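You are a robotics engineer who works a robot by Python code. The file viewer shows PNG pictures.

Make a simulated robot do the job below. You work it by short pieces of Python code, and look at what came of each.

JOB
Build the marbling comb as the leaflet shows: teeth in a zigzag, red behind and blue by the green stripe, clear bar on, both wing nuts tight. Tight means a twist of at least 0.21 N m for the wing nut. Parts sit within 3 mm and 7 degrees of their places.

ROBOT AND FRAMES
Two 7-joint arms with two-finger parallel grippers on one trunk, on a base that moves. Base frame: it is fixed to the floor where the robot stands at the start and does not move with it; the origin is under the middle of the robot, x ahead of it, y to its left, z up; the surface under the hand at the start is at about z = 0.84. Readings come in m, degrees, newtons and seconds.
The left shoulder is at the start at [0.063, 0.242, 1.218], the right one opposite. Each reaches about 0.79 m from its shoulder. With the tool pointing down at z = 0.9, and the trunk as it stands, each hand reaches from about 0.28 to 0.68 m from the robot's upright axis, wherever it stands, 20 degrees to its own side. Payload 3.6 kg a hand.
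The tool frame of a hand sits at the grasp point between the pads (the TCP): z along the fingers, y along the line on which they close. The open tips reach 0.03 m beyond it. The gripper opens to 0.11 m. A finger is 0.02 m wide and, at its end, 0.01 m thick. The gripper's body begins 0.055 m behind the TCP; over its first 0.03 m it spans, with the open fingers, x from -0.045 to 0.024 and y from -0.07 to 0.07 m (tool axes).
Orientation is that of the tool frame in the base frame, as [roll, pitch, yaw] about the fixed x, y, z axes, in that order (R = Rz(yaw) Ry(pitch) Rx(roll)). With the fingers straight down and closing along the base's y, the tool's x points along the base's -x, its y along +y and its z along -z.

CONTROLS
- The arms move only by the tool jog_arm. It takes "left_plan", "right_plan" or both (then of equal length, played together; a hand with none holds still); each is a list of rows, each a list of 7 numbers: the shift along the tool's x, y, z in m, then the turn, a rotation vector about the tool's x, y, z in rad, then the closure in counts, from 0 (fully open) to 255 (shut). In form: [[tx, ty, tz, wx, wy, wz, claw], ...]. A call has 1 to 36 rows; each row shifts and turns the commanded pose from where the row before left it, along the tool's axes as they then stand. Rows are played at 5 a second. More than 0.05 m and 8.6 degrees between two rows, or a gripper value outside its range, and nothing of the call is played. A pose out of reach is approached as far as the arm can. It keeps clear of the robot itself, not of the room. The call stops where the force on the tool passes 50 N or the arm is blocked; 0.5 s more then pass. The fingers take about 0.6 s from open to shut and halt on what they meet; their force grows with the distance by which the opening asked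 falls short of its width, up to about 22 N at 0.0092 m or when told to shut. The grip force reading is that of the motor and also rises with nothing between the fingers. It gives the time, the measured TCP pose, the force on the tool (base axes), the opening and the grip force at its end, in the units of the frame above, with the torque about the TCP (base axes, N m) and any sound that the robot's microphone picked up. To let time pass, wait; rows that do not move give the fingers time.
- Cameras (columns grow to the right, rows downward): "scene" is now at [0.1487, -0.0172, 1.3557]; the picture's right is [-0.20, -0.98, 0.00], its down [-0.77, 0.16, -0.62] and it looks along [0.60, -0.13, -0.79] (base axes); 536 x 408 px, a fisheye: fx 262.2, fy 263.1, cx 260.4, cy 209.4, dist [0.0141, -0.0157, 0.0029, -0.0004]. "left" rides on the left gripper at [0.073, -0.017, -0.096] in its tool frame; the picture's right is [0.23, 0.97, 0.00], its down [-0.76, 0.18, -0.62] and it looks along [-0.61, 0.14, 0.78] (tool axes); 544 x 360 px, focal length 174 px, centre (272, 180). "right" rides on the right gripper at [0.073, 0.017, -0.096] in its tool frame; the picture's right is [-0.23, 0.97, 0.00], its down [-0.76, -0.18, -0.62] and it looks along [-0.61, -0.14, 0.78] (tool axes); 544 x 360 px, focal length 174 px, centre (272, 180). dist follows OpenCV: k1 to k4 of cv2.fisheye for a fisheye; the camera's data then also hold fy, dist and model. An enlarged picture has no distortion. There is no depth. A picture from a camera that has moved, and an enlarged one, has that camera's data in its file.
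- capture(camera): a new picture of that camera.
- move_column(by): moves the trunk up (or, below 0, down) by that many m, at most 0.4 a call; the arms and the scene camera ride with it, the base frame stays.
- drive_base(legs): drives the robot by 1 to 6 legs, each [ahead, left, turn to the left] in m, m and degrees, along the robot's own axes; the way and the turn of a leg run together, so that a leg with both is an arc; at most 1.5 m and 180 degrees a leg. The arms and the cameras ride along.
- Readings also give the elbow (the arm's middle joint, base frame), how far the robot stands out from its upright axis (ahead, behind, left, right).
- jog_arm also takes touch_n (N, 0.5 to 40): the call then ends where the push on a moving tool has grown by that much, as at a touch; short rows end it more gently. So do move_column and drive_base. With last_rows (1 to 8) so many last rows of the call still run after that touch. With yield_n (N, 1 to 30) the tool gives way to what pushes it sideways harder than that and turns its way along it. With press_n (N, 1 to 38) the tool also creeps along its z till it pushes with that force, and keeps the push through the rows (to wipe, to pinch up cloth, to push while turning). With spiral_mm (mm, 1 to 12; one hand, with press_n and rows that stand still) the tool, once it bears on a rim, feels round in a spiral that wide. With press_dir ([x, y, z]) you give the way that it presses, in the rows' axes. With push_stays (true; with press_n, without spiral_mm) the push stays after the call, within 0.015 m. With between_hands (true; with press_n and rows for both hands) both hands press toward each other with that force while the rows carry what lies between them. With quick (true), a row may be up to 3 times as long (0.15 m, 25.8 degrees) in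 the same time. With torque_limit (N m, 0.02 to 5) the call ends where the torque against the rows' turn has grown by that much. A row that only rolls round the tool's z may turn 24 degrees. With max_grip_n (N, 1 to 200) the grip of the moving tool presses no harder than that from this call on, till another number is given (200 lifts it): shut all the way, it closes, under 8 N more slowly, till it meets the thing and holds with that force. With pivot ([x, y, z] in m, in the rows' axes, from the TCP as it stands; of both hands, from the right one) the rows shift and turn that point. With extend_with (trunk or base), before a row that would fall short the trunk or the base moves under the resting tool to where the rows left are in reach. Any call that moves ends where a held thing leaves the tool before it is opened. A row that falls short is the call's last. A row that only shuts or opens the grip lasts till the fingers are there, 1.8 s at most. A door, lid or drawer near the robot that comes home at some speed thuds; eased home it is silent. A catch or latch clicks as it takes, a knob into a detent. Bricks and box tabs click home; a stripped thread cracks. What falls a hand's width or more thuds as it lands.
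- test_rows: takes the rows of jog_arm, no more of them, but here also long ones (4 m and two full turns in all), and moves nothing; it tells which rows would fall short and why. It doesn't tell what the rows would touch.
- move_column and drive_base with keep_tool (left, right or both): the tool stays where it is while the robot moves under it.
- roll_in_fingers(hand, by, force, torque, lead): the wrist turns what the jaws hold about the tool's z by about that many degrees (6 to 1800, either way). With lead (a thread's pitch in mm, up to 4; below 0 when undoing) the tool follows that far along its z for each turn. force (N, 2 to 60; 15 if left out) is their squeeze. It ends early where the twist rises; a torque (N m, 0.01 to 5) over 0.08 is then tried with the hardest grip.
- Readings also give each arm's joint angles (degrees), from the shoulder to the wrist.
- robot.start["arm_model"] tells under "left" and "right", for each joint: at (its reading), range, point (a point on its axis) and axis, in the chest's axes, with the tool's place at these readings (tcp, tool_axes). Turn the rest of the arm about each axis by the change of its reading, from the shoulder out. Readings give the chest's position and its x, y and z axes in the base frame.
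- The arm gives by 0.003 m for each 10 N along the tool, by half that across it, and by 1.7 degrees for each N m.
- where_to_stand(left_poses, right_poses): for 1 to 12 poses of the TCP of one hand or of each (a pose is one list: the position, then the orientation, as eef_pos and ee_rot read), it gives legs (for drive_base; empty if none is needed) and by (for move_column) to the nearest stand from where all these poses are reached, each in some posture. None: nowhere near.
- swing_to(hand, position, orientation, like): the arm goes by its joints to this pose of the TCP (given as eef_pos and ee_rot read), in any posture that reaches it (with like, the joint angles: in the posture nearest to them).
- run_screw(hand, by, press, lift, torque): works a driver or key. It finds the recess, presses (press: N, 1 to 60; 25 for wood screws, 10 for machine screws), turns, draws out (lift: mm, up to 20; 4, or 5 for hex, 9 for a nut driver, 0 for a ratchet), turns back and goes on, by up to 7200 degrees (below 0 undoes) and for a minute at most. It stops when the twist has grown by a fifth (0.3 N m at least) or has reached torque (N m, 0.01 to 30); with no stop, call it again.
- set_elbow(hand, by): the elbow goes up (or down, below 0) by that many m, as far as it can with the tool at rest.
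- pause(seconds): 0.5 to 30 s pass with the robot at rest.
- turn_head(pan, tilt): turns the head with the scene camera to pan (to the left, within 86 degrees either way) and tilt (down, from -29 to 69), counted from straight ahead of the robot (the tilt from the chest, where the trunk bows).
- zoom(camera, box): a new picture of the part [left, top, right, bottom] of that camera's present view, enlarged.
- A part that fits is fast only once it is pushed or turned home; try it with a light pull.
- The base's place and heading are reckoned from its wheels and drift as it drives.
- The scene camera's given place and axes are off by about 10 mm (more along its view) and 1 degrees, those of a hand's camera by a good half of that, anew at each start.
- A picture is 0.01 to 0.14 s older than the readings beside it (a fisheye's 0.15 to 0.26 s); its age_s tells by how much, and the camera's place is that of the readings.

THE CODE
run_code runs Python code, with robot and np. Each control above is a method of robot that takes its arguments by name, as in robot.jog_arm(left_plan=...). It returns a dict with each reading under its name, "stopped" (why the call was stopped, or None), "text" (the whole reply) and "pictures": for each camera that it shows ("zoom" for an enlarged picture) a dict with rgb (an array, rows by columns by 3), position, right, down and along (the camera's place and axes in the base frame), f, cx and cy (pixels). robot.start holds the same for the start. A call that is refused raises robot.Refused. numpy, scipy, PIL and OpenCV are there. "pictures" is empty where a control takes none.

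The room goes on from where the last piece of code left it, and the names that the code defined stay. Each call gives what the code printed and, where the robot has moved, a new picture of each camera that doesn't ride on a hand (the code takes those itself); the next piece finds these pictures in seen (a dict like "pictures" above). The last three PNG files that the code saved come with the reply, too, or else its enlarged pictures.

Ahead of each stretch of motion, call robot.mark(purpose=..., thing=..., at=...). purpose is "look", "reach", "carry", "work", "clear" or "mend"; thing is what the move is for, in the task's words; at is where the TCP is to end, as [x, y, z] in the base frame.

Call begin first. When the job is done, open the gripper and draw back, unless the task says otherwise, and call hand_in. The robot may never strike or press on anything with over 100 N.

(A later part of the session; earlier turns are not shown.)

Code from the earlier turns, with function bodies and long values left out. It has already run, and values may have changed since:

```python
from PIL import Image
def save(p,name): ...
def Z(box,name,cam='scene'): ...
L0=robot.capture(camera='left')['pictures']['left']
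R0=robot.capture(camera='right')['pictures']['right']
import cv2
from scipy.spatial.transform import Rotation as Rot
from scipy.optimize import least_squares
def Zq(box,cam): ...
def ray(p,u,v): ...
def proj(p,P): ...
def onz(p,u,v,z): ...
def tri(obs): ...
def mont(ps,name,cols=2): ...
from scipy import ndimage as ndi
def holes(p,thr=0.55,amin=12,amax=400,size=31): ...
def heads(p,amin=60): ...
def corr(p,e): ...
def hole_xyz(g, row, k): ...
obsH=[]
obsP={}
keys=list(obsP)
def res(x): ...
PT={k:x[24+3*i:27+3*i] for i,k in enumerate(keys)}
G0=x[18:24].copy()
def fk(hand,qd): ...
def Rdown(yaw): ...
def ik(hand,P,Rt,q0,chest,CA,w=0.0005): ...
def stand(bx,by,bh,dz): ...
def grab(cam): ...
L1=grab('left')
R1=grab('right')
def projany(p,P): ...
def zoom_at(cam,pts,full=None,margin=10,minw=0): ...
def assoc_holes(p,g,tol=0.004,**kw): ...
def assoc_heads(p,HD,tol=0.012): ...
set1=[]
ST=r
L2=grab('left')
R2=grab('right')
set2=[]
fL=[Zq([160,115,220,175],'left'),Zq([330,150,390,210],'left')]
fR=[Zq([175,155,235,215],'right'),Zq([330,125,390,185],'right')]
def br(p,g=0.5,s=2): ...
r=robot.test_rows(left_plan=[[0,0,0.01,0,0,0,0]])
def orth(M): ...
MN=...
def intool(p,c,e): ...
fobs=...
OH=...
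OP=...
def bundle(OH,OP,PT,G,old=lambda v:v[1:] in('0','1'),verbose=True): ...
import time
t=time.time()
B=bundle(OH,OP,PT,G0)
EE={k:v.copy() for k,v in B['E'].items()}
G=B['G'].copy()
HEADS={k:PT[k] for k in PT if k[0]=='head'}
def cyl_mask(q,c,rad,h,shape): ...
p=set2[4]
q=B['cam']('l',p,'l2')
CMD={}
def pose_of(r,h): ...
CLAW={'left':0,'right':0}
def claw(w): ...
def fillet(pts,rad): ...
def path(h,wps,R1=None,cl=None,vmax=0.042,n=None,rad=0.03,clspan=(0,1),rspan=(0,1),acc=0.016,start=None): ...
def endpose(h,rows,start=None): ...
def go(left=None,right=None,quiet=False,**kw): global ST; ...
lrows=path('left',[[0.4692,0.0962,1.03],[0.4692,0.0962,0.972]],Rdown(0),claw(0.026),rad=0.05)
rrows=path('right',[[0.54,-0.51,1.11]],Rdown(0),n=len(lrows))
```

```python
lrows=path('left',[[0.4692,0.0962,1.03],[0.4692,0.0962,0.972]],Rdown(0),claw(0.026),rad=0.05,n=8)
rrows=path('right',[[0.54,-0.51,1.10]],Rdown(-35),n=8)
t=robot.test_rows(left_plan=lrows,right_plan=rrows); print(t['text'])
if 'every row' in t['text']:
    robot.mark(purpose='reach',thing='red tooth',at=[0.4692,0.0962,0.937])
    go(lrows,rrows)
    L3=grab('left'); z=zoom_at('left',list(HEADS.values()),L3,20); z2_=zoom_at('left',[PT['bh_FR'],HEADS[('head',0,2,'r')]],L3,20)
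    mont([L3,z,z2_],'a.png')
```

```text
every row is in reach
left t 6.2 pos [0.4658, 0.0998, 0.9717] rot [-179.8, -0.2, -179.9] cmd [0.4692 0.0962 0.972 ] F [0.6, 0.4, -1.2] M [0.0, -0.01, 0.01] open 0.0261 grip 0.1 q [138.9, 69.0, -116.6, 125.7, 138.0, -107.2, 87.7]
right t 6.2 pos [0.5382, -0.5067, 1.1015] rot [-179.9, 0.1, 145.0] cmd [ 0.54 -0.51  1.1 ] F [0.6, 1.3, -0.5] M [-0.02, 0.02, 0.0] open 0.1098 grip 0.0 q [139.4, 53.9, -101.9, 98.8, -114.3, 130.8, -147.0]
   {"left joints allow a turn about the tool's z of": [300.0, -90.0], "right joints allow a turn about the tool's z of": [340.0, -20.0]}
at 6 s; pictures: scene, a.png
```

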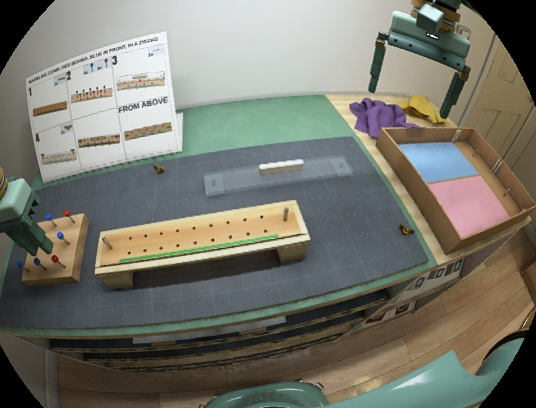

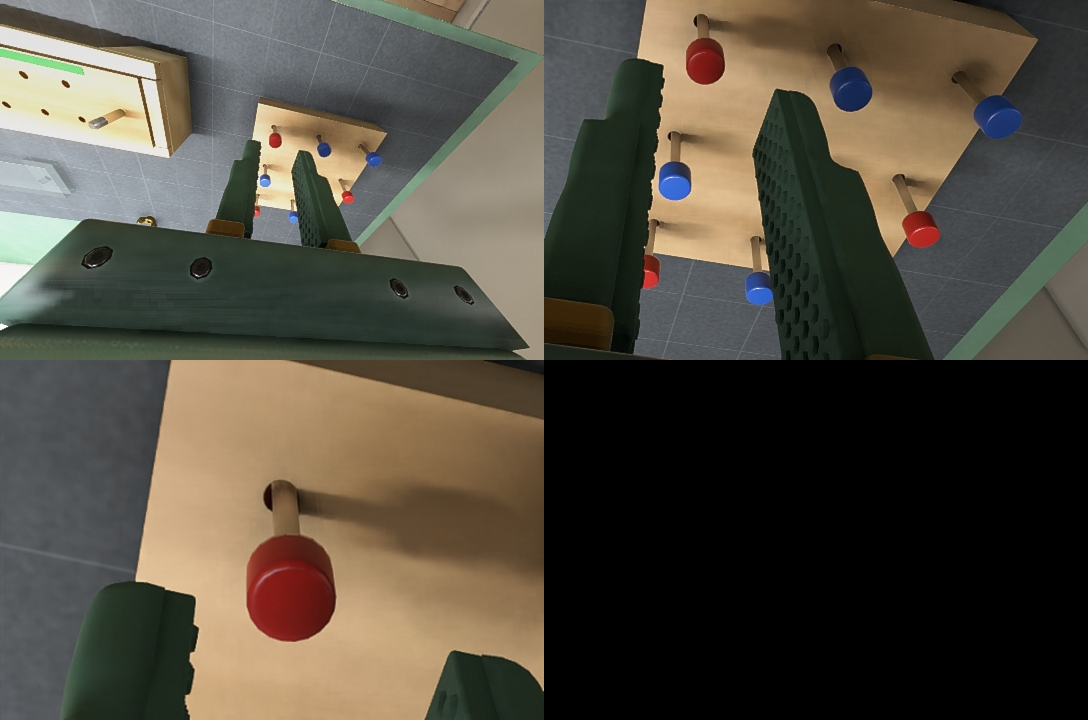

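```python
def tcp_from_cam(q,c):
    m=intool({},c,EE[c]); Rm=np.stack([m['right'],m['down'],m['along']],1); Rc=np.stack([q['right'],q['down'],q['along']],1)
    Rt=Rc@Rm.T; return q['position']-Rt@m['position'],Rt
def head_area(q,P): return cv2.contourArea(cyl_mask(q,P,0.006,0.008,None))
def good_heads(p,HD,tol=0.008):
    q=corr(p,EE[p['cam']]); out=[]; H,W=p['rgb'].shape[:2]
    for c,u,v,a in heads(p):
        best=min(((np.linalg.norm(onz(q,u,v,P[2])-P),k) for k,P in HD.items() if k[3]==c),default=(9,None))
        if best[0]<tol:
            ra=a/head_area(q,HD[best[1]]); hull=cyl_mask(q,HD[best[1]],0.006,0.008,None)[:,0]+([u,v]-proj(q,HD[best[1]]))
            if ra>0.85 and hull.min()>0 and hull[:,0].max()<W and hull[:,1].max()<H: out.append((best[1],u,v,ra))
    return out
def locate(c,obs,verbose=True):
    # obs: (pic,P,u,v,sigma)
    def res(n):
        r=[n[:3]/0.002,n[3:]/0.0015]; ch={}
        for p,P,u,v,s in obs:
            if id(p) not in ch: ch[id(p)]=corr(p,EE[c]+n)
            r.append((proj(ch[id(p)],P)-[u,v])/s)
        return np.concatenate(r)
    S=least_squares(res,np.zeros(6),x_scale=0.001,loss='soft_l1',f_scale=2.)
    p,R_=tcp_from_cam(corr(obs[0][0],EE[c]+S.x),c)
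    if verbose: print('located',p,Rot.from_matrix(Rdown(0).T@R_).as_rotvec(degrees=True).round(2),'n',len(obs),'rms',np.sqrt(np.mean(S.fun[6:]**2)).round(2),'nuis',S.x)
    return p,R_,S.x
zc=zoom_at('left',[hole_xyz(G,0,0),hole_xyz(G,1,0),hole_xyz(G,0,2),hole_xyz(G,1,2),PT['studL']],L3,12)
gh=good_heads(z,HEADS); print(gh); hh=assoc_holes(zc,G,amax=1500,size=71); print(len(hh))
obs=[(z,HEADS[k],u,v,1.0) for k,u,v,_ in gh]+[(zc,hole_xyz(G,a,b),u,v,0.6) for _,_,a,b,u,v in hh]
pl,Rl,nn=locate('l',obs); print('cam-given',tcp_from_cam(corr(L3,EE['l']),'l')[0])
q=corr(z2_,EE['l']+nn); print('hole',onz(q,282,497-360,0.8785),'head',[onz(q,u,v,0.9093) for c,u,v,a in heads(z2_)],heads(z2_)[0][3]/head_area(q,HEADS[('head',0,2,'r')]))
mont([zc],'a.png',1)
```

```text
[(('head', 0, 2, 'r'), np.float64(160.54077253218884), np.float64(61.56294706723891), 0.9082676588357436), (('head', 1, 0, 'r'), np.float64(377.1932938856016), np.float64(230.1913214990138), 0.9787184455177629), (('head', 0, 0, 'b'), np.float64(454.03419726421885), np.float64(118.66774658027359), 0.8840154077568304), (('head', 2, 1, 'b'), np.float64(214.10335195530726), np.float64(290.26675977653633), 0.9074387645990917)]
5
located [0.4664 0.0979 0.9733] [ 0.19  0.07 -0.08] n 9 rms 0.19 nuis [-0.0011 -0.0006  0.0013  0.0001 -0.0005 -0.0006]
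cam-given [0.4658 0.0989 0.9747]
hole [0.4692 0.0963 0.8785] head [array([0.4694, 0.0973, 0.9093])] 0.9456481780345765
at 6 s; pictures: a.png
```

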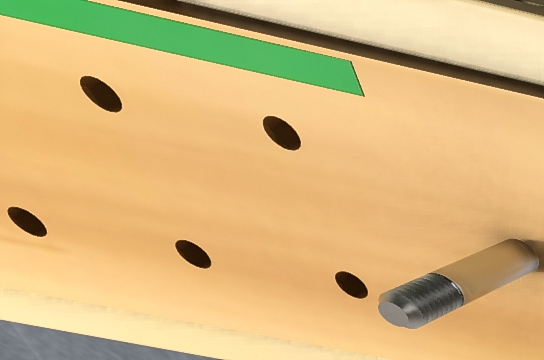

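```python
CMD['left']=(pl,Rl)
rows=path('left',[[0.4694,0.0966,0.955],[0.4694,0.0966,0.9363]],Rdown(0),rad=0.012,acc=0.01)
rows+=[[0,0,0,0,0,0,255]]
go(rows)
L4=grab('left'); z=zoom_at('left',list(HEADS.values()),L4,20); z2_=zoom_at('left',[PT['bh_FR'],HEADS[('head',0,2,'r')]],L4,20)
zs=zoom_at('scene',[PT['bh_FR'],HEADS[('head',0,2,'r')]],None,22)
mont([z,z2_,zs],'a.png',3)
```

```text
left t 7.9 pos [0.4676, 0.0975, 0.935] rot [179.8, 0.2, -180.0] cmd [0.4694 0.0966 0.9363] F [0.7, 0.6, -0.5] M [0.01, -0.01, -0.01] open 0.0104 grip 22.1 q [132.7, 69.0, -117.2, 126.8, 129.3, -101.5, 86.4]
   {"left joints allow a turn about the tool's z of": [270.0, -90.0]}
at 8 s; pictures: scene, a.png
```

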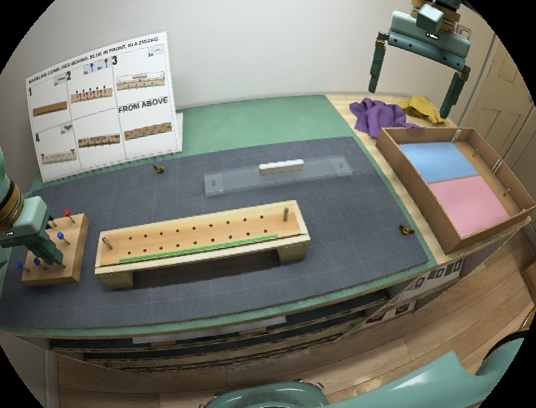

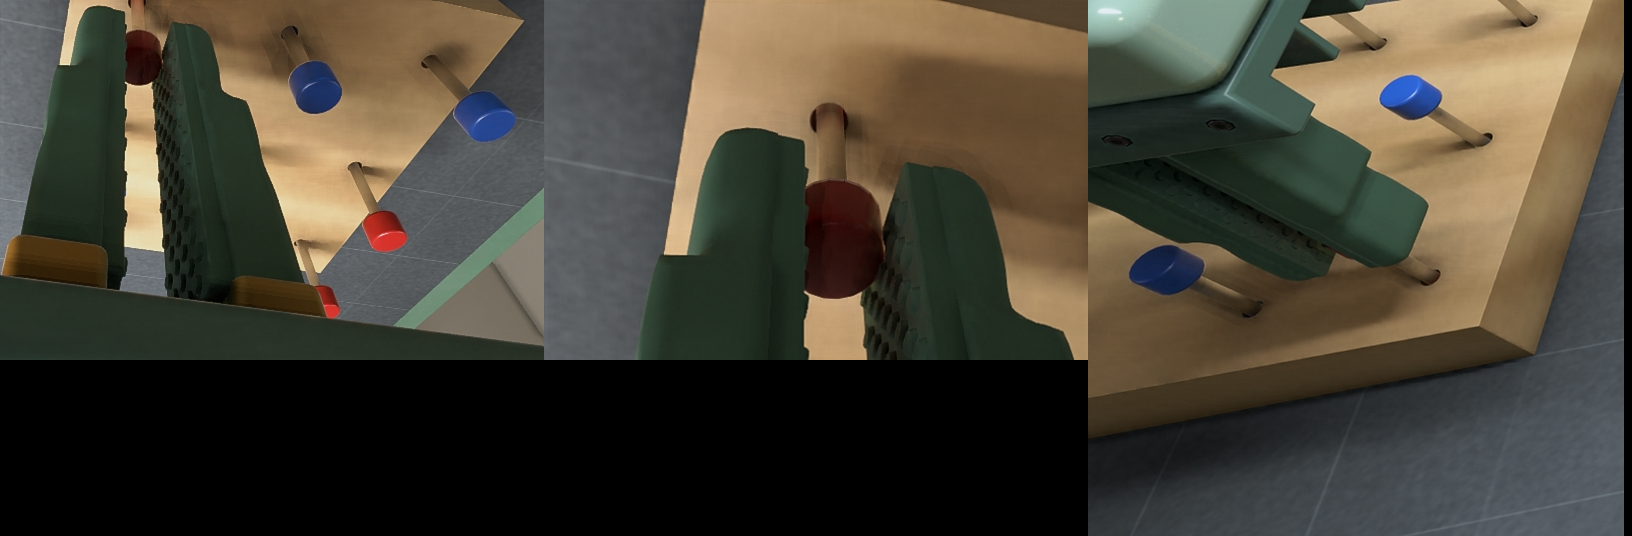

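```python
def loc_left(full=None,HD=None,holes_k=None,verbose=True,extra=[]):
    if full is None: full=grab('left')
    obs=list(extra); pics=[]
    if HD:
        z=zoom_at('left',list(HD.values()),full,20); pics.append(z)
        obs+=[(z,HD[k],u,v,1.0) for k,u,v,_ in good_heads(z,HD)]
    for ka,kb in holes_k or []:
        zc=zoom_at('left',[hole_xyz(G,a,b) for a in(0,1) for b in(ka,kb)],full,10); pics.append(zc)
        q=corr(zc,EE['l'])
        for u,v,a in holes(zc,amin=40,amax=2500,size=91):
            P=onz(q,u,v,G[2]); best=min(((np.linalg.norm(P-hole_xyz(G,r_,k)),r_,k) for r_ in (0,1) for k in range(9)))
            an=np.linspace(0,2*np.pi,48); A=cv2.contourArea(proj(q,P+0.0025*np.stack([np.cos(an),np.sin(an),0*an],1)).astype(np.float32))
            if best[0]<0.006 and 0.88<a/A<1.12: obs.append((zc,hole_xyz(G,best[1],best[2]),u,v,0.6))
    return locate('l',obs,verbose)+(pics,)
LEFT={k:v for k,v in HEADS.items() if k!=('head',0,2,'r')}
pl,Rl,nn,pics=loc_left(L4,LEFT,[(0,2)])
q=intool(z2_,'l',EE['l'])
def onplane(q,u,v,ax,val):
    d=ray(q,u,v); return q['position']+d*(val-q['position'][ax])/d[ax]
for u,v in ((803-544,141),(720-544,138),(694-544,255),(664-544,255),(640-544,350)): print('finger',onplane(q,u,v,0,0.0096))
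print('head in tool',[onplane(q,u,v,2,0.027) for c,u,v,a in heads(z2_)])
H=hole_xyz(G,1,0); print(H)
CMD['left']=(pl,Rl)
rows=path('left',[[pl[0],pl[1],1.045],[H[0],H[1],1.045],[H[0],H[1],1.012]],Rdown(0),rad=[0.06,0.025],acc=0.012)
print(len(rows),robot.test_rows(left_plan=rows)['text'])
pp=CMD['left']
for i in range(len(rows)): print(endpose('left',rows[:i+1])[0])
```

```text
located [0.4692 0.0965 0.9358] [-0.21 -0.29  0.03] n 3 rms 0.24 nuis [-0.0016  0.0005  0.0011 -0.     -0.0003  0.0007]
finger [ 0.0096 -0.0062  0.0302]
finger [ 0.0096 -0.0157  0.0267]
finger [ 0.0096 -0.0167  0.0023]
finger [ 0.0096 -0.0194  0.0013]
finger [ 0.0096 -0.0199 -0.0132]
head in tool []
[ 0.4834 -0.0596  0.9162]
10 every row is in reach
[0.4692 0.0965 0.9436]
[0.4692 0.0965 0.9626]
[0.4693 0.0962 0.9927]
[0.4705 0.0828 1.0286]
[0.4736 0.0481 1.0443]
[0.4771 0.0093 1.045 ]
[ 0.4807 -0.0297  1.045 ]
[ 0.483  -0.0556  1.0358]
[ 0.4834 -0.0596  1.0187]
[ 0.4834 -0.0596  1.012 ]
at 8 s; pictures: scene, 084_zoom.png, 085_zoom.png
```

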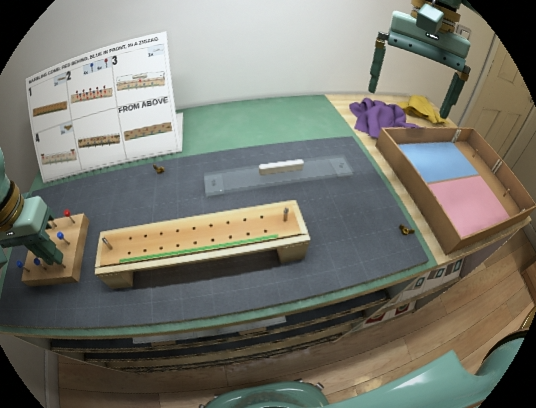

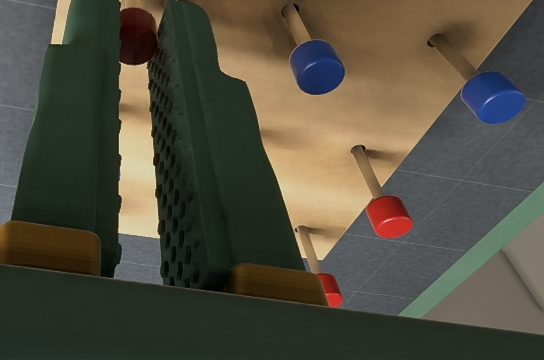

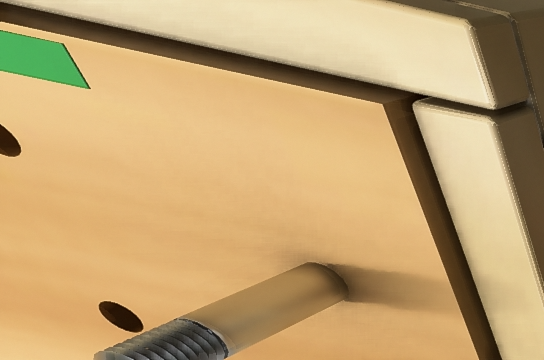

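```python
CMD['left']=(pl,Rdown(0))
rows=path('left',[[pl[0],pl[1],1.045],[H[0],H[1],1.045],[H[0],H[1],1.012]],Rdown(0),rad=[0.06,0.025],acc=0.012)
robot.mark(purpose='carry',thing='red tooth',at=[float(H[0]),float(H[1]),0.948])
go(rows)
L5=grab('left')
pl,Rl,nn,pics=loc_left(L5,None,[(0,2),(2,5)])
zt=zoom_at('left',[H,H+[0,0,0.07]],L5,12)
S5=grab('scene'); zs=zoom_at('scene',[H,H+[0,0,0.07],hole_xyz(G,0,2),hole_xyz(G,0,0)],S5,8)
mont([zt,zs]+pics,'a.png',2)
```

```text
left t 10.3 pos [0.4813, -0.0601, 1.0124] rot [179.8, 0.2, 179.9] cmd [ 0.4834 -0.0596  1.012 ] F [-0.1, 0.3, 1.2] M [0.02, 0.02, 0.03] open 0.0104 grip 21.2 q [138.8, 38.6, -110.4, 118.9, 144.1, -96.2, 102.3]
   {"left joints allow a turn about the tool's z of": [320.0, -100.0]}
located [ 0.4819 -0.06    1.013 ] [-0.17 -0.19  0.03] n 12 rms 0.13 nuis [-0.0011  0.0001  0.0011 -0.0001  0.0005 -0.0005]
at 10 s; pictures: scene, a.png
```

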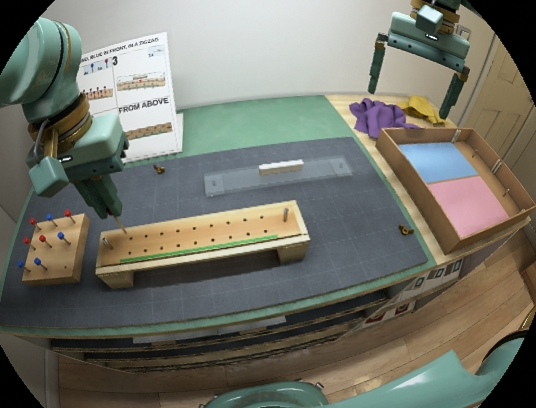

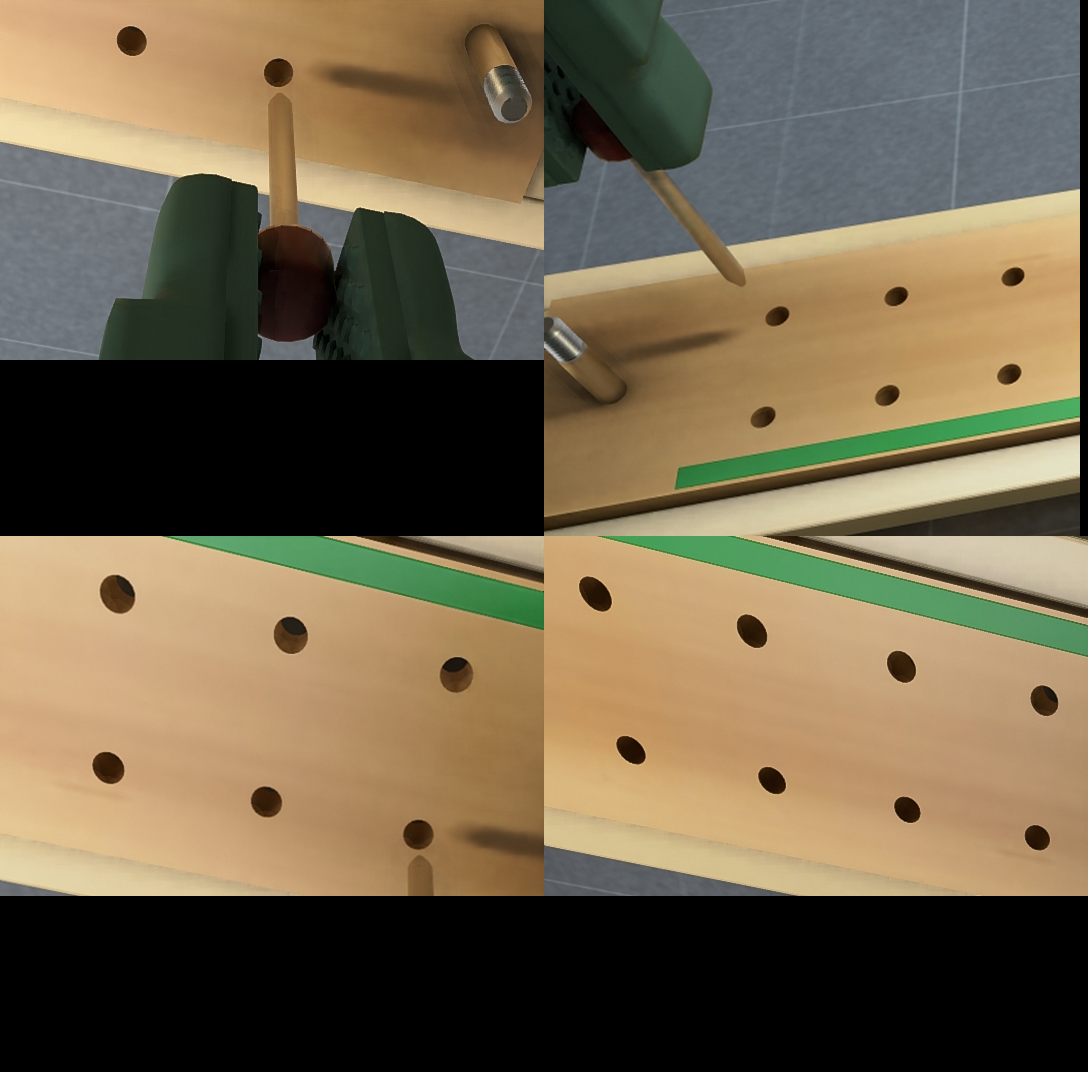

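```python
def fit_view(p,amax=2500,size=71,thr=0.62,tol=0.012,extra=[]):
    c=p['cam']; q=corr(p,EE[c]); obs=list(extra)
    for u,v,a in holes(p,thr=thr,amin=30,amax=amax,size=size):
        P=onz(q,u,v,G[2]); best=min(((np.linalg.norm(P-hole_xyz(G,r_,k)),r_,k) for r_ in (0,1) for k in range(9)))
        if best[0]<tol: obs.append((hole_xyz(G,best[1],best[2]),u,v))
    def res(n): return np.concatenate([n[:3]/0.002,n[3:]/0.002]+[(proj(corr(p,EE[c]+n),P)-[u,v])/0.6 for P,u,v in obs])
    S=least_squares(res,np.zeros(6),x_scale=0.001,loss='soft_l1',f_scale=2.); print('view',c,len(obs),np.sqrt(np.mean(S.fun[6:]**2)).round(2) if obs else None,S.x)
    return corr(p,EE[c]+S.x)
def holes(p,thr=0.55,amin=12,amax=400,size=31,bgmin=110):
    im=p['rgb'].astype(float); g=im[...,0]*0.5+im[...,1]*0.5
    bg=cv2.medianBlur(g.astype(np.uint8),size).astype(float)
    m=ndi.binary_fill_holes((g<thr*bg)&(bg>bgmin))
    lab,n=ndi.label(m); out=[]
    for i,s in enumerate(ndi.find_objects(lab)):
        mm=lab[s]==i+1; a=mm.sum(); h,w=mm.shape
        if amin<=a<=amax and a>0.55*h*w and max(h,w)<2.2*min(h,w) and s[0].start>0 and s[1].start>0 and s[0].stop<g.shape[0] and s[1].stop<g.shape[1]:
            yy,xx=np.nonzero(mm); out.append((xx.mean()+s[1].start+0.5,yy.mean()+s[0].start+0.5,a))
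    return np.array(out)
qs=fit_view(zs,thr=0.72); qt=corr(zt,EE['l']+nn)
print(proj(qt,H))
zt2=zoom_at('left',[H+[0,0,0.01]],L5,15); zs2=zoom_at('scene',[H+[0,0,0.01]],S5,15)
mont([br(zt2,1),br(zs2,1)],'a.png',1)
tip,e=tri([(qt,280,96),(qs,742-544,284)]); print(tip,e,'in tool',Rl.T@(tip-pl),'to hole',H-tip)
```

```text
view s 6 0.13 [ 0.0013 -0.0014  0.0013  0.0004  0.0007 -0.0001]
[278.7461  72.7209]
[ 0.4797 -0.0605  0.9355] [np.float64(0.1), np.float64(0.1)] in tool [ 0.0025 -0.0007  0.0775] to hole [ 0.0037  0.0009 -0.0193]
at 10 s; pictures: none, as the robot has not moved
```

```python
def plane(q,a,b):
    n=np.cross(ray(q,*a),ray(q,*b)); return n/np.linalg.norm(n)
n1_=plane(qt,(280,96),(284.5,224)); n2_=plane(qs,(742-544,284),(643-544,164)); d=np.cross(n1_,n2_); d/=d[2]
print('dir',d,np.degrees(d[:2]), 'at head bottom (tool)',Rl.T@(tip+d*0.047-pl))
qq=intool(zt,'l',EE['l'])
im=zt['rgb'].copy(); im=((im/255.)**0.5*255).astype(np.uint8); im=cv2.resize(im,None,fx=2,fy=2,interpolation=cv2.INTER_CUBIC)
an=np.linspace(0,2*np.pi,40)
for zz in (0.0225,0.0305):
    uv=proj(qq,np.stack([0.006*np.cos(an),0.006*np.sin(an),0*an+zz],1)); cv2.polylines(im,[(uv*2).astype(np.int32)],True,(0,255,255),1)
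Image.fromarray(im).save('t1_a.png'); mont([br(zt2,1),br(zs2,1)],'t1_b.png',1)
```

```text
dir [-0.0149 -0.0075  1.    ] [-0.8523 -0.4271] at head bottom (tool) [ 0.003  -0.001   0.0305]
at 10 s; pictures: t1_a.png
```

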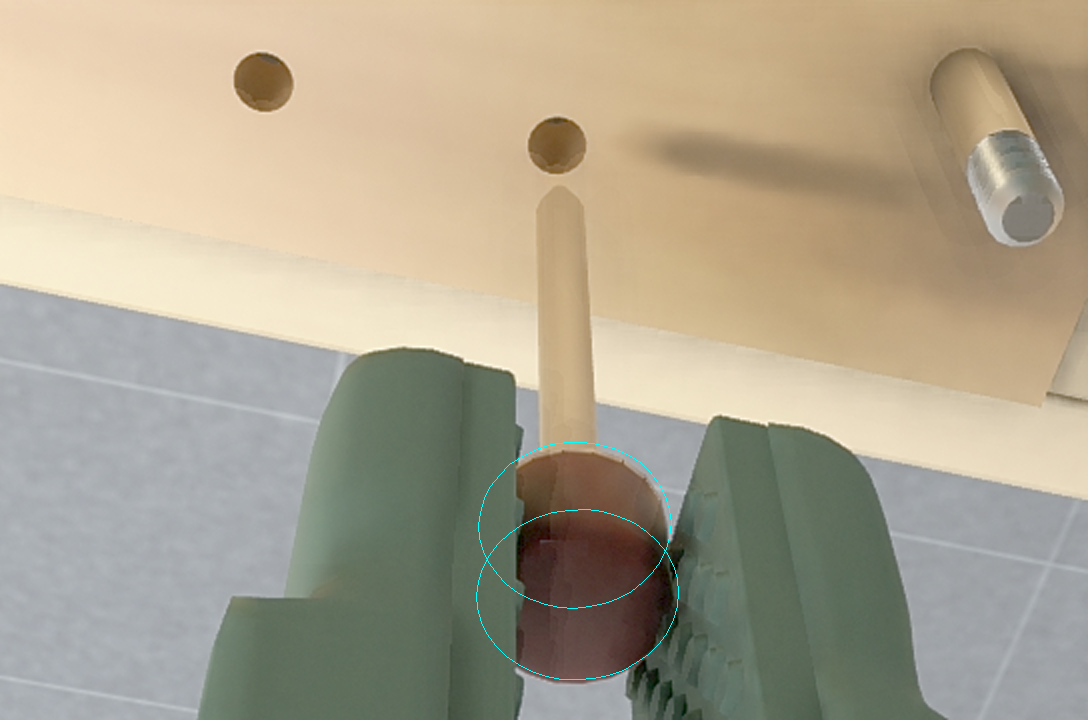

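```python
r=robot.pause(seconds=0.5); print(r['left_eef_pos'],r['left_ee_rot'],r['clock'])
L5=grab('left')
pl,Rl,nn,pics=loc_left(L5,None,[(0,2),(2,5)])
zt=zoom_at('left',[H,H+[0,0,0.07]],L5,12)
S5=grab('scene'); zs=zoom_at('scene',[H,H+[0,0,0.07],hole_xyz(G,0,2),hole_xyz(G,0,0)],S5,8)
qs=fit_view(zs,thr=0.72); qt=corr(zt,EE['l']+nn)
mont([br(zt,1),br(zs,1)],'t1_c.png',1)
```

```text
[0.4797, -0.0576, 1.0116] [179.8, 0.2, 179.9] 10.8
located [ 0.4817 -0.0591  1.0127] [-0.29 -0.25 -0.02] n 13 rms 0.13 nuis [-0.0009  0.0008  0.0001  0.     -0.0007  0.0003]
view s 6 0.12 [ 0.0016 -0.0014  0.0011  0.0004  0.0009  0.0001]
at 11 s; pictures: scene
```

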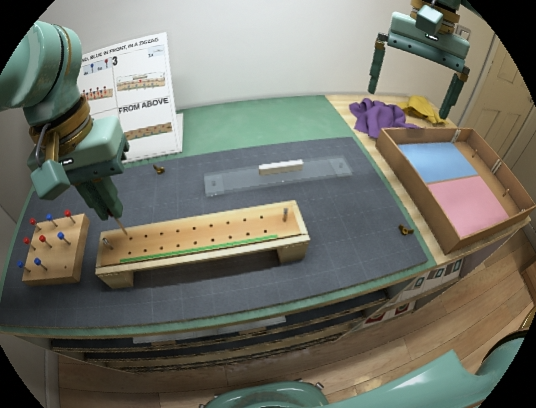

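```python
mont([br(zt,1)],'t1_d.png',1); mont([br(zs,1)],'t1_e.png',1)
```

```text
at 11 s; pictures: t1_d.png, t1_e.png
```

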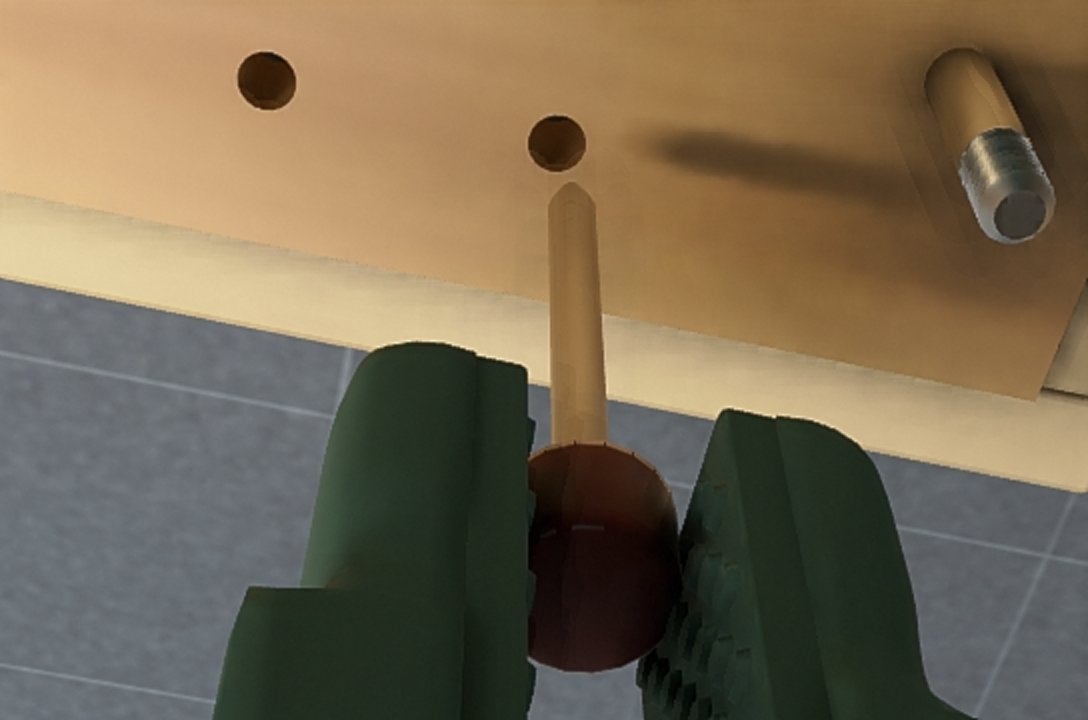

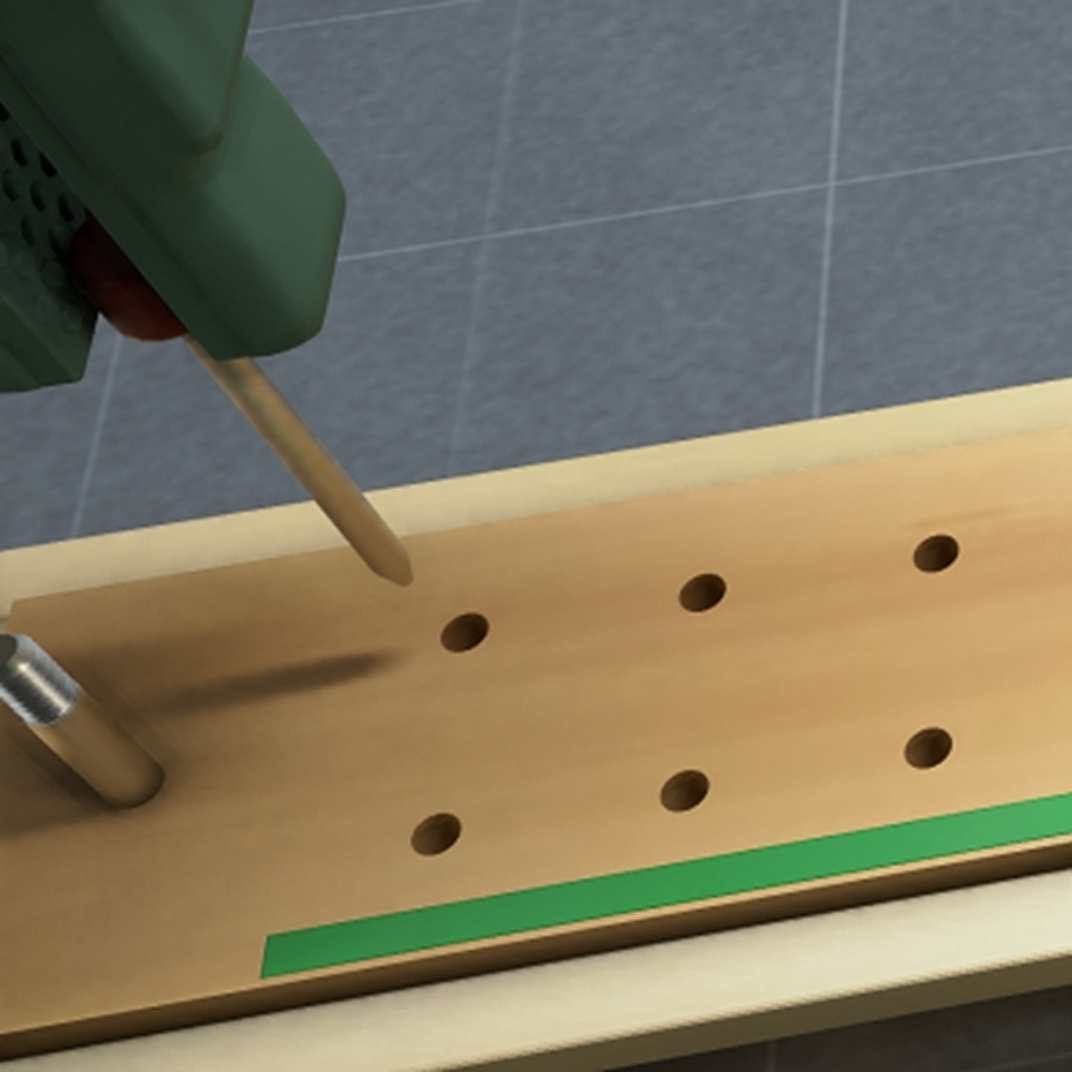

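```python
tip,e=tri([(qt,571/2,188/2),(qs,406/2,578/2)]); print(tip,e,'in tool',Rl.T@(tip-pl),'to hole',H-tip)
n1_=plane(qt,(572/2,200/2),(579.5/2,440/2)); n2_=plane(qs,(389/2,556/2),(232/2,369/2)); d=np.cross(n1_,n2_); d/=d[2]
print('dir',d,np.degrees(d[:2]), 'at head bottom (tool)',Rl.T@(tip+d*0.05-pl))
qq=intool(zt,'l',EE['l'])
print('head near-bottom edge',onplane(qq,589/2,443/2,2,0.030),'far-top edge',onplane(qq,585/2,672/2,2,0.0225),'near-top edge',onplane(qq,589/2,527/2,2,0.0225))
print('tip ray',[onplane(qq,571/2,188/2,2,zz) for zz in (0.078,0.080,0.082)])
```

```text
[ 0.4817 -0.0591  0.9303] [np.float64(0.2), np.float64(0.2)] in tool [ 0.0003 -0.0004  0.0824] to hole [ 0.0017 -0.0005 -0.0141]
dir [-0.0397 -0.0178  1.    ] [-2.2733 -1.0187] at head bottom (tool) [ 0.0021 -0.0011  0.0324]
head near-bottom edge [ 0.0056 -0.0012  0.03  ] far-top edge [-0.0061  0.0013  0.0225] near-top edge [ 0.0041 -0.001   0.0225]
tip ray [array([ 0.0023, -0.0008,  0.078 ]), array([ 0.0015, -0.0006,  0.08  ]), array([ 0.0007, -0.0004,  0.082 ])]
at 11 s; pictures: none, as the robot has not moved
```

```python
CMD['left']=(pl,Rdown(0))
tx,ty=pl[0]+0.0017,pl[1]-0.0005
rows=path('left',[[tx,ty,1.004]],n=2)
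st=endpose('left',rows)
rows+=path('left',[[tx,ty,0.9445]],start=st,vmax=0.006,acc=0.004)
go(rows,touch_n=5)
L6=grab('left')
pl,Rl,nn,pics=loc_left(L6,None,[(1,3)])
zt=zoom_at('left',[H],L6,28)
S5=grab('scene'); zs=zoom_at('scene',[H],S5,25)
mont([zt,zs]+pics,'t1_f.png',3)
```

```text
left t 14.4 pos [0.4825, -0.0596, 0.9456] rot [179.8, 0.2, 179.9] cmd [ 0.4825 -0.0596  0.9456] F [-1.8, 0.5, 1.2] M [0.02, 0.05, 0.02] open 0.0104 grip 22.8 q [130.1, 38.5, -112.9, 121.5, 131.3, -89.4, 103.1]
   {'stopped': "stopped in row 14 (left hand): the force on the tool changed by as much as was asked; the commanded pose now lies on the row's line, as far along as the tool got", "left joints allow a turn about the tool's z of": [320.0, -100.0], 'stopped in row 14 (left hand)': "the force on the tool changed by as much as was asked; the commanded pose now lies on the row's line, as far along as the tool got"}
located [ 0.4835 -0.0599  0.9474] [-0.23 -0.11  0.02] n 6 rms 0.31 nuis [ 0.0006  0.0001  0.0016  0.     -0.0003  0.0004]
at 14 s; pictures: scene, t1_f.png
```

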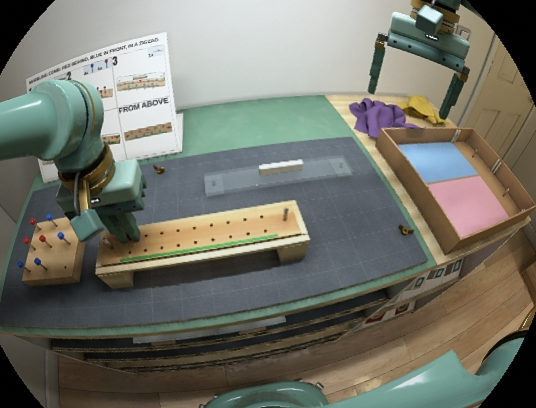

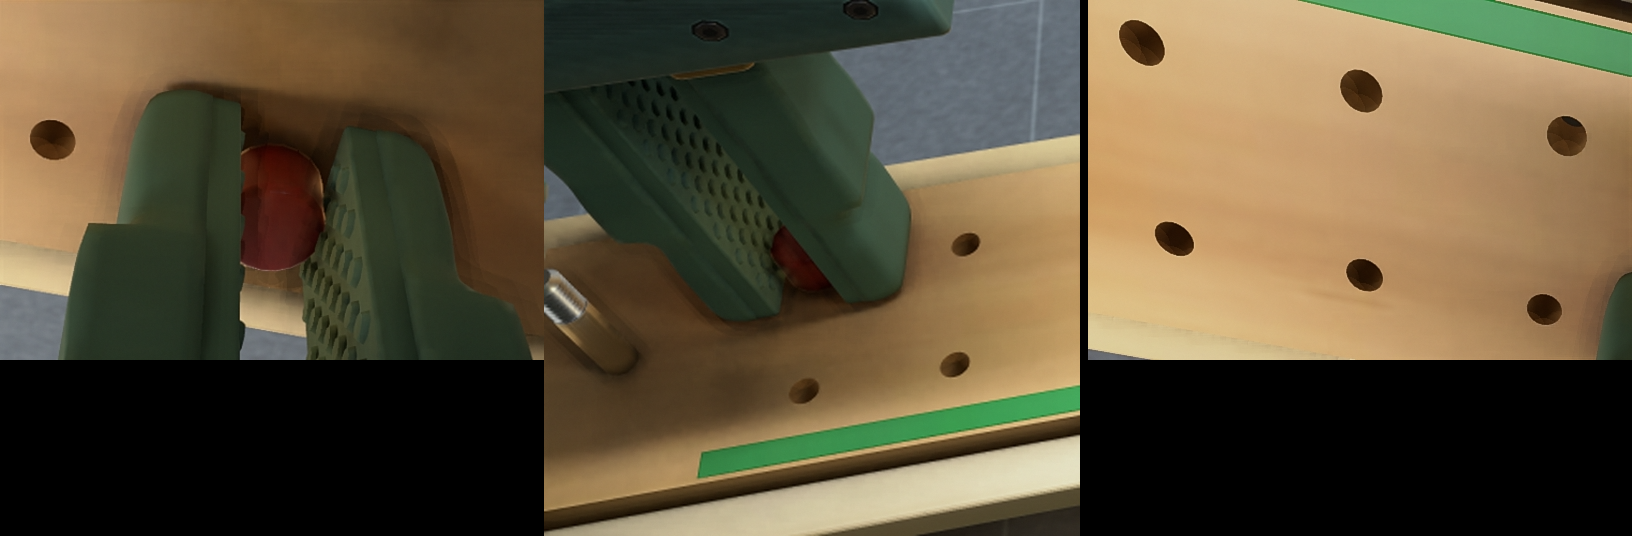

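```python
def bhole(i,j): return np.array([0.4692,0.0962,0.8785])+i*np.array([0.04995,0.0004,0])+(2-j)*np.array([-0.0004,0.04995,0])
ZERO=lambda h:[[0,0,0,0,0,0,CLAW[h]]]
def hold(rows,n=1): return rows+[[0,0,0,0,0,0,rows[-1][6]]]*n
COL={'r':'red tooth','b':'blue tooth'}
EMPTY=[(0,2)]
def loc_block(key):
    full=grab('left'); P=HEADS[key]; obs=[]; 
    z=zoom_at('left',list(LEFT.values())+[bhole(*e) for e in EMPTY],full,14)
    z1_=zoom_at('left',[P,bhole(*key[1:3])],full,30)
    for p in (z,z1_):
        obs+=[(p,LEFT[k],u,v,1.0) for k,u,v,_ in good_heads(p,LEFT)]
        q=corr(p,EE['l'])
        for u,v,a in holes(p,thr=0.6,amin=30,amax=2500,size=71,bgmin=70):
            Pp=onz(q,u,v,0.8785); best=min((np.linalg.norm(Pp-bhole(*e)),e) for e in EMPTY)
            an=np.linspace(0,2*np.pi,48); A=cv2.contourArea(proj(q,Pp+0.003*np.stack([np.cos(an),np.sin(an),0*an],1)).astype(np.float32))
            if best[0]<0.005 and 0.8<a/A<1.2: obs.append((p,bhole(*best[1]),u,v,0.8))
    pl,Rl,nn=locate('l',obs)
    q=corr(z1_,EE['l']+nn); gh=[(u,v) for k,u,v,_ in good_heads(z1_,LEFT) if k==key]
    hp=onz(q,*gh[0],P[2]) if gh else P
    print('head seen',bool(gh),hp,'map',P,'hole',bhole(*key[1:3]))
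    return pl,Rl,hp,[z,z1_]
def to_tooth(key,off=np.zeros(3)):
    p0=CMD['left'][0]; b=bhole(*key[1:3]); P=HEADS[key]; T=np.array([P[0],(P[1]+b[1])/2,0.962])+off
    robot.mark(purpose='clear',thing='tooth',at=[float(p0[0]),float(p0[1]),0.99])
    go([[0,0,0,0,0,0,claw(0.021)]],quiet=True)
    robot.mark(purpose='reach',thing=COL[key[3]],at=[float(T[0]),float(T[1]),0.936])
    rows=path('left',[[p0[0],p0[1],1.0],[T[0],T[1],1.0],T],Rdown(0),claw(0.026),rad=[0.035,0.035],clspan=(0.3,0.7),acc=0.014)
    go(hold(rows))
CMD['left']=(pl,Rdown(0))
key=('head',0,1,'b')
to_tooth(key)
pl,Rl,hp,pics=loc_block(key)
zs=zoom_at('scene',[H,hole_xyz(G,0,0),hole_xyz(G,0,2)],None,15)
mont(pics+[zs],'t2_a.png',3)
```

```text
{"left joints allow a turn about the tool's z of": [320.0, -100.0]}
left t 17.8 pos [0.469, 0.1464, 0.9609] rot [-179.9, 0.0, 179.7] cmd [0.4684 0.1452 0.962 ] F [-0.1, 0.3, 0.4] M [0.0, 0.04, 0.02] open 0.0254 grip 0.0 q [137.5, 75.9, -117.2, 122.7, 135.4, -110.4, 80.4]
   {"left joints allow a turn about the tool's z of": [260.0, -100.0]}
located [0.4696 0.1453 0.9621] [-0.05 -0.16  0.18] n 1 rms 0.08 nuis [-0.0011 -0.0004 -0.      0.     -0.0001  0.    ]
head seen False [0.4684 0.1443 0.9098] map [0.4684 0.1443 0.9098] hole [0.4688 0.1462 0.8785]
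at 18 s; pictures: scene, t2_a.png
```

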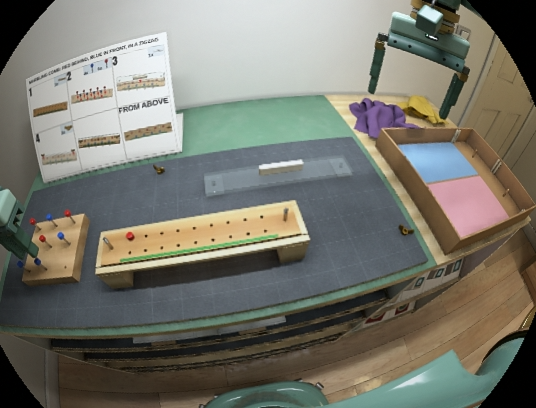

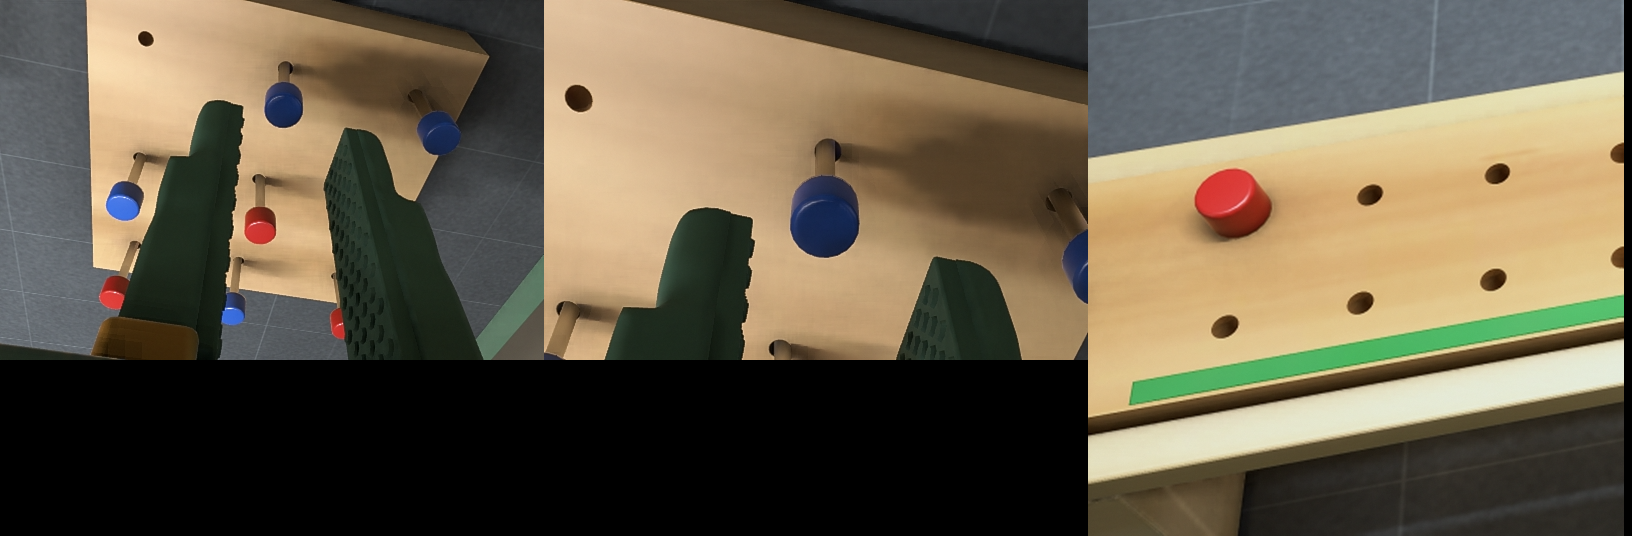

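```python
def heads(p,amin=60):
    im=cv2.GaussianBlur(p['rgb'],(3,3),0).astype(float); R,Gc,Bc=im[...,0],im[...,1],im[...,2]; out=[]
    for c,m in (('r',(R>1.65*Gc)&(R>1.5*Bc)&(R>30)&(Gc<1.3*Bc+5)),('b',(Bc>1.15*R)&(Bc>1.27*Gc)&(Bc>28))):
        m=ndi.binary_opening(ndi.binary_fill_holes(ndi.binary_closing(m,iterations=2)),iterations=2)
        lab,n=ndi.label(m)
        for i,s in enumerate(ndi.find_objects(lab)):
            mm=lab[s]==i+1
            if mm.sum()>=amin:
                yy,xx=np.nonzero(mm); hull=cv2.convexHull(np.stack([xx,yy],1).astype(np.int32)); M=cv2.moments(hull)
                if M['m00']>0: out.append((c,M['m10']/M['m00']+s[1].start+0.5,M['m01']/M['m00']+s[0].start+0.5,M['m00']+0.5*cv2.arcLength(hull,True)))
    return out
for p in pics:
    print([(k,round(u,1),round(v,1),round(a,2)) for k,u,v,a in good_heads(p,LEFT)],[(c,round(u),round(v),round(a)) for c,u,v,a in heads(p)])
    q=corr(p,EE['l'])
    for u,v,a in holes(p,thr=0.6,amin=30,amax=2500,size=71,bgmin=70):
        Pp=onz(q,u,v,0.8785); an=np.linspace(0,2*np.pi,48); print('  hole',Pp,a/cv2.contourArea(proj(q,Pp+0.003*np.stack([np.cos(an),np.sin(an),0*an],1)).astype(np.float32)))
pl,Rl,hp,pics=loc_block(key)
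```

```text
[(('head', 0, 1, 'b'), 283.6, 105.2, 0.87), (('head', 0, 0, 'b'), 439.5, 133.3, 0.95), (('head', 1, 2, 'b'), 123.7, 202.2, 0.87), (('head', 2, 1, 'b'), 233.0, 310.7, 0.87)] [('r', 260, 230, 742), ('r', 113, 294, 672), ('r', 338, 324, 383), ('b', 284, 105, 1337), ('b', 439, 133, 1446), ('b', 124, 202, 1048), ('b', 233, 311, 679)]
  hole [0.4691 0.0974 0.8785] 0.7635578024709793
  hole [0.4683 0.1487 0.8785] 0.9008493204417545
  hole [0.483  0.1501 0.8785] 7.960470227265532
  hole [0.4684 0.1969 0.8785] 0.5952482133548551
  hole [0.4918 0.1275 0.8785] 5.586987426041486
  hole [0.5429 0.0926 0.8785] 8.622741753463028
  hole [0.5992 0.1535 0.8785] 2.361972524509067
[(('head', 0, 1, 'b'), 280.6, 216.9, 0.9)] [('b', 281, 217, 4423), ('b', 533, 264, 1068)]
  hole [0.4691 0.0974 0.8785] 0.7738579880489207
located [0.4699 0.1449 0.9624] [-0.06 -0.15  0.21] n 5 rms 0.52 nuis [-0.0016 -0.     -0.0001  0.     -0.0003  0.0005]
head seen True [0.4684 0.1443 0.9098] map [0.4684 0.1443 0.9098] hole [0.4688 0.1462 0.8785]
at 18 s; pictures: 122_zoom.png, 123_zoom.png
```

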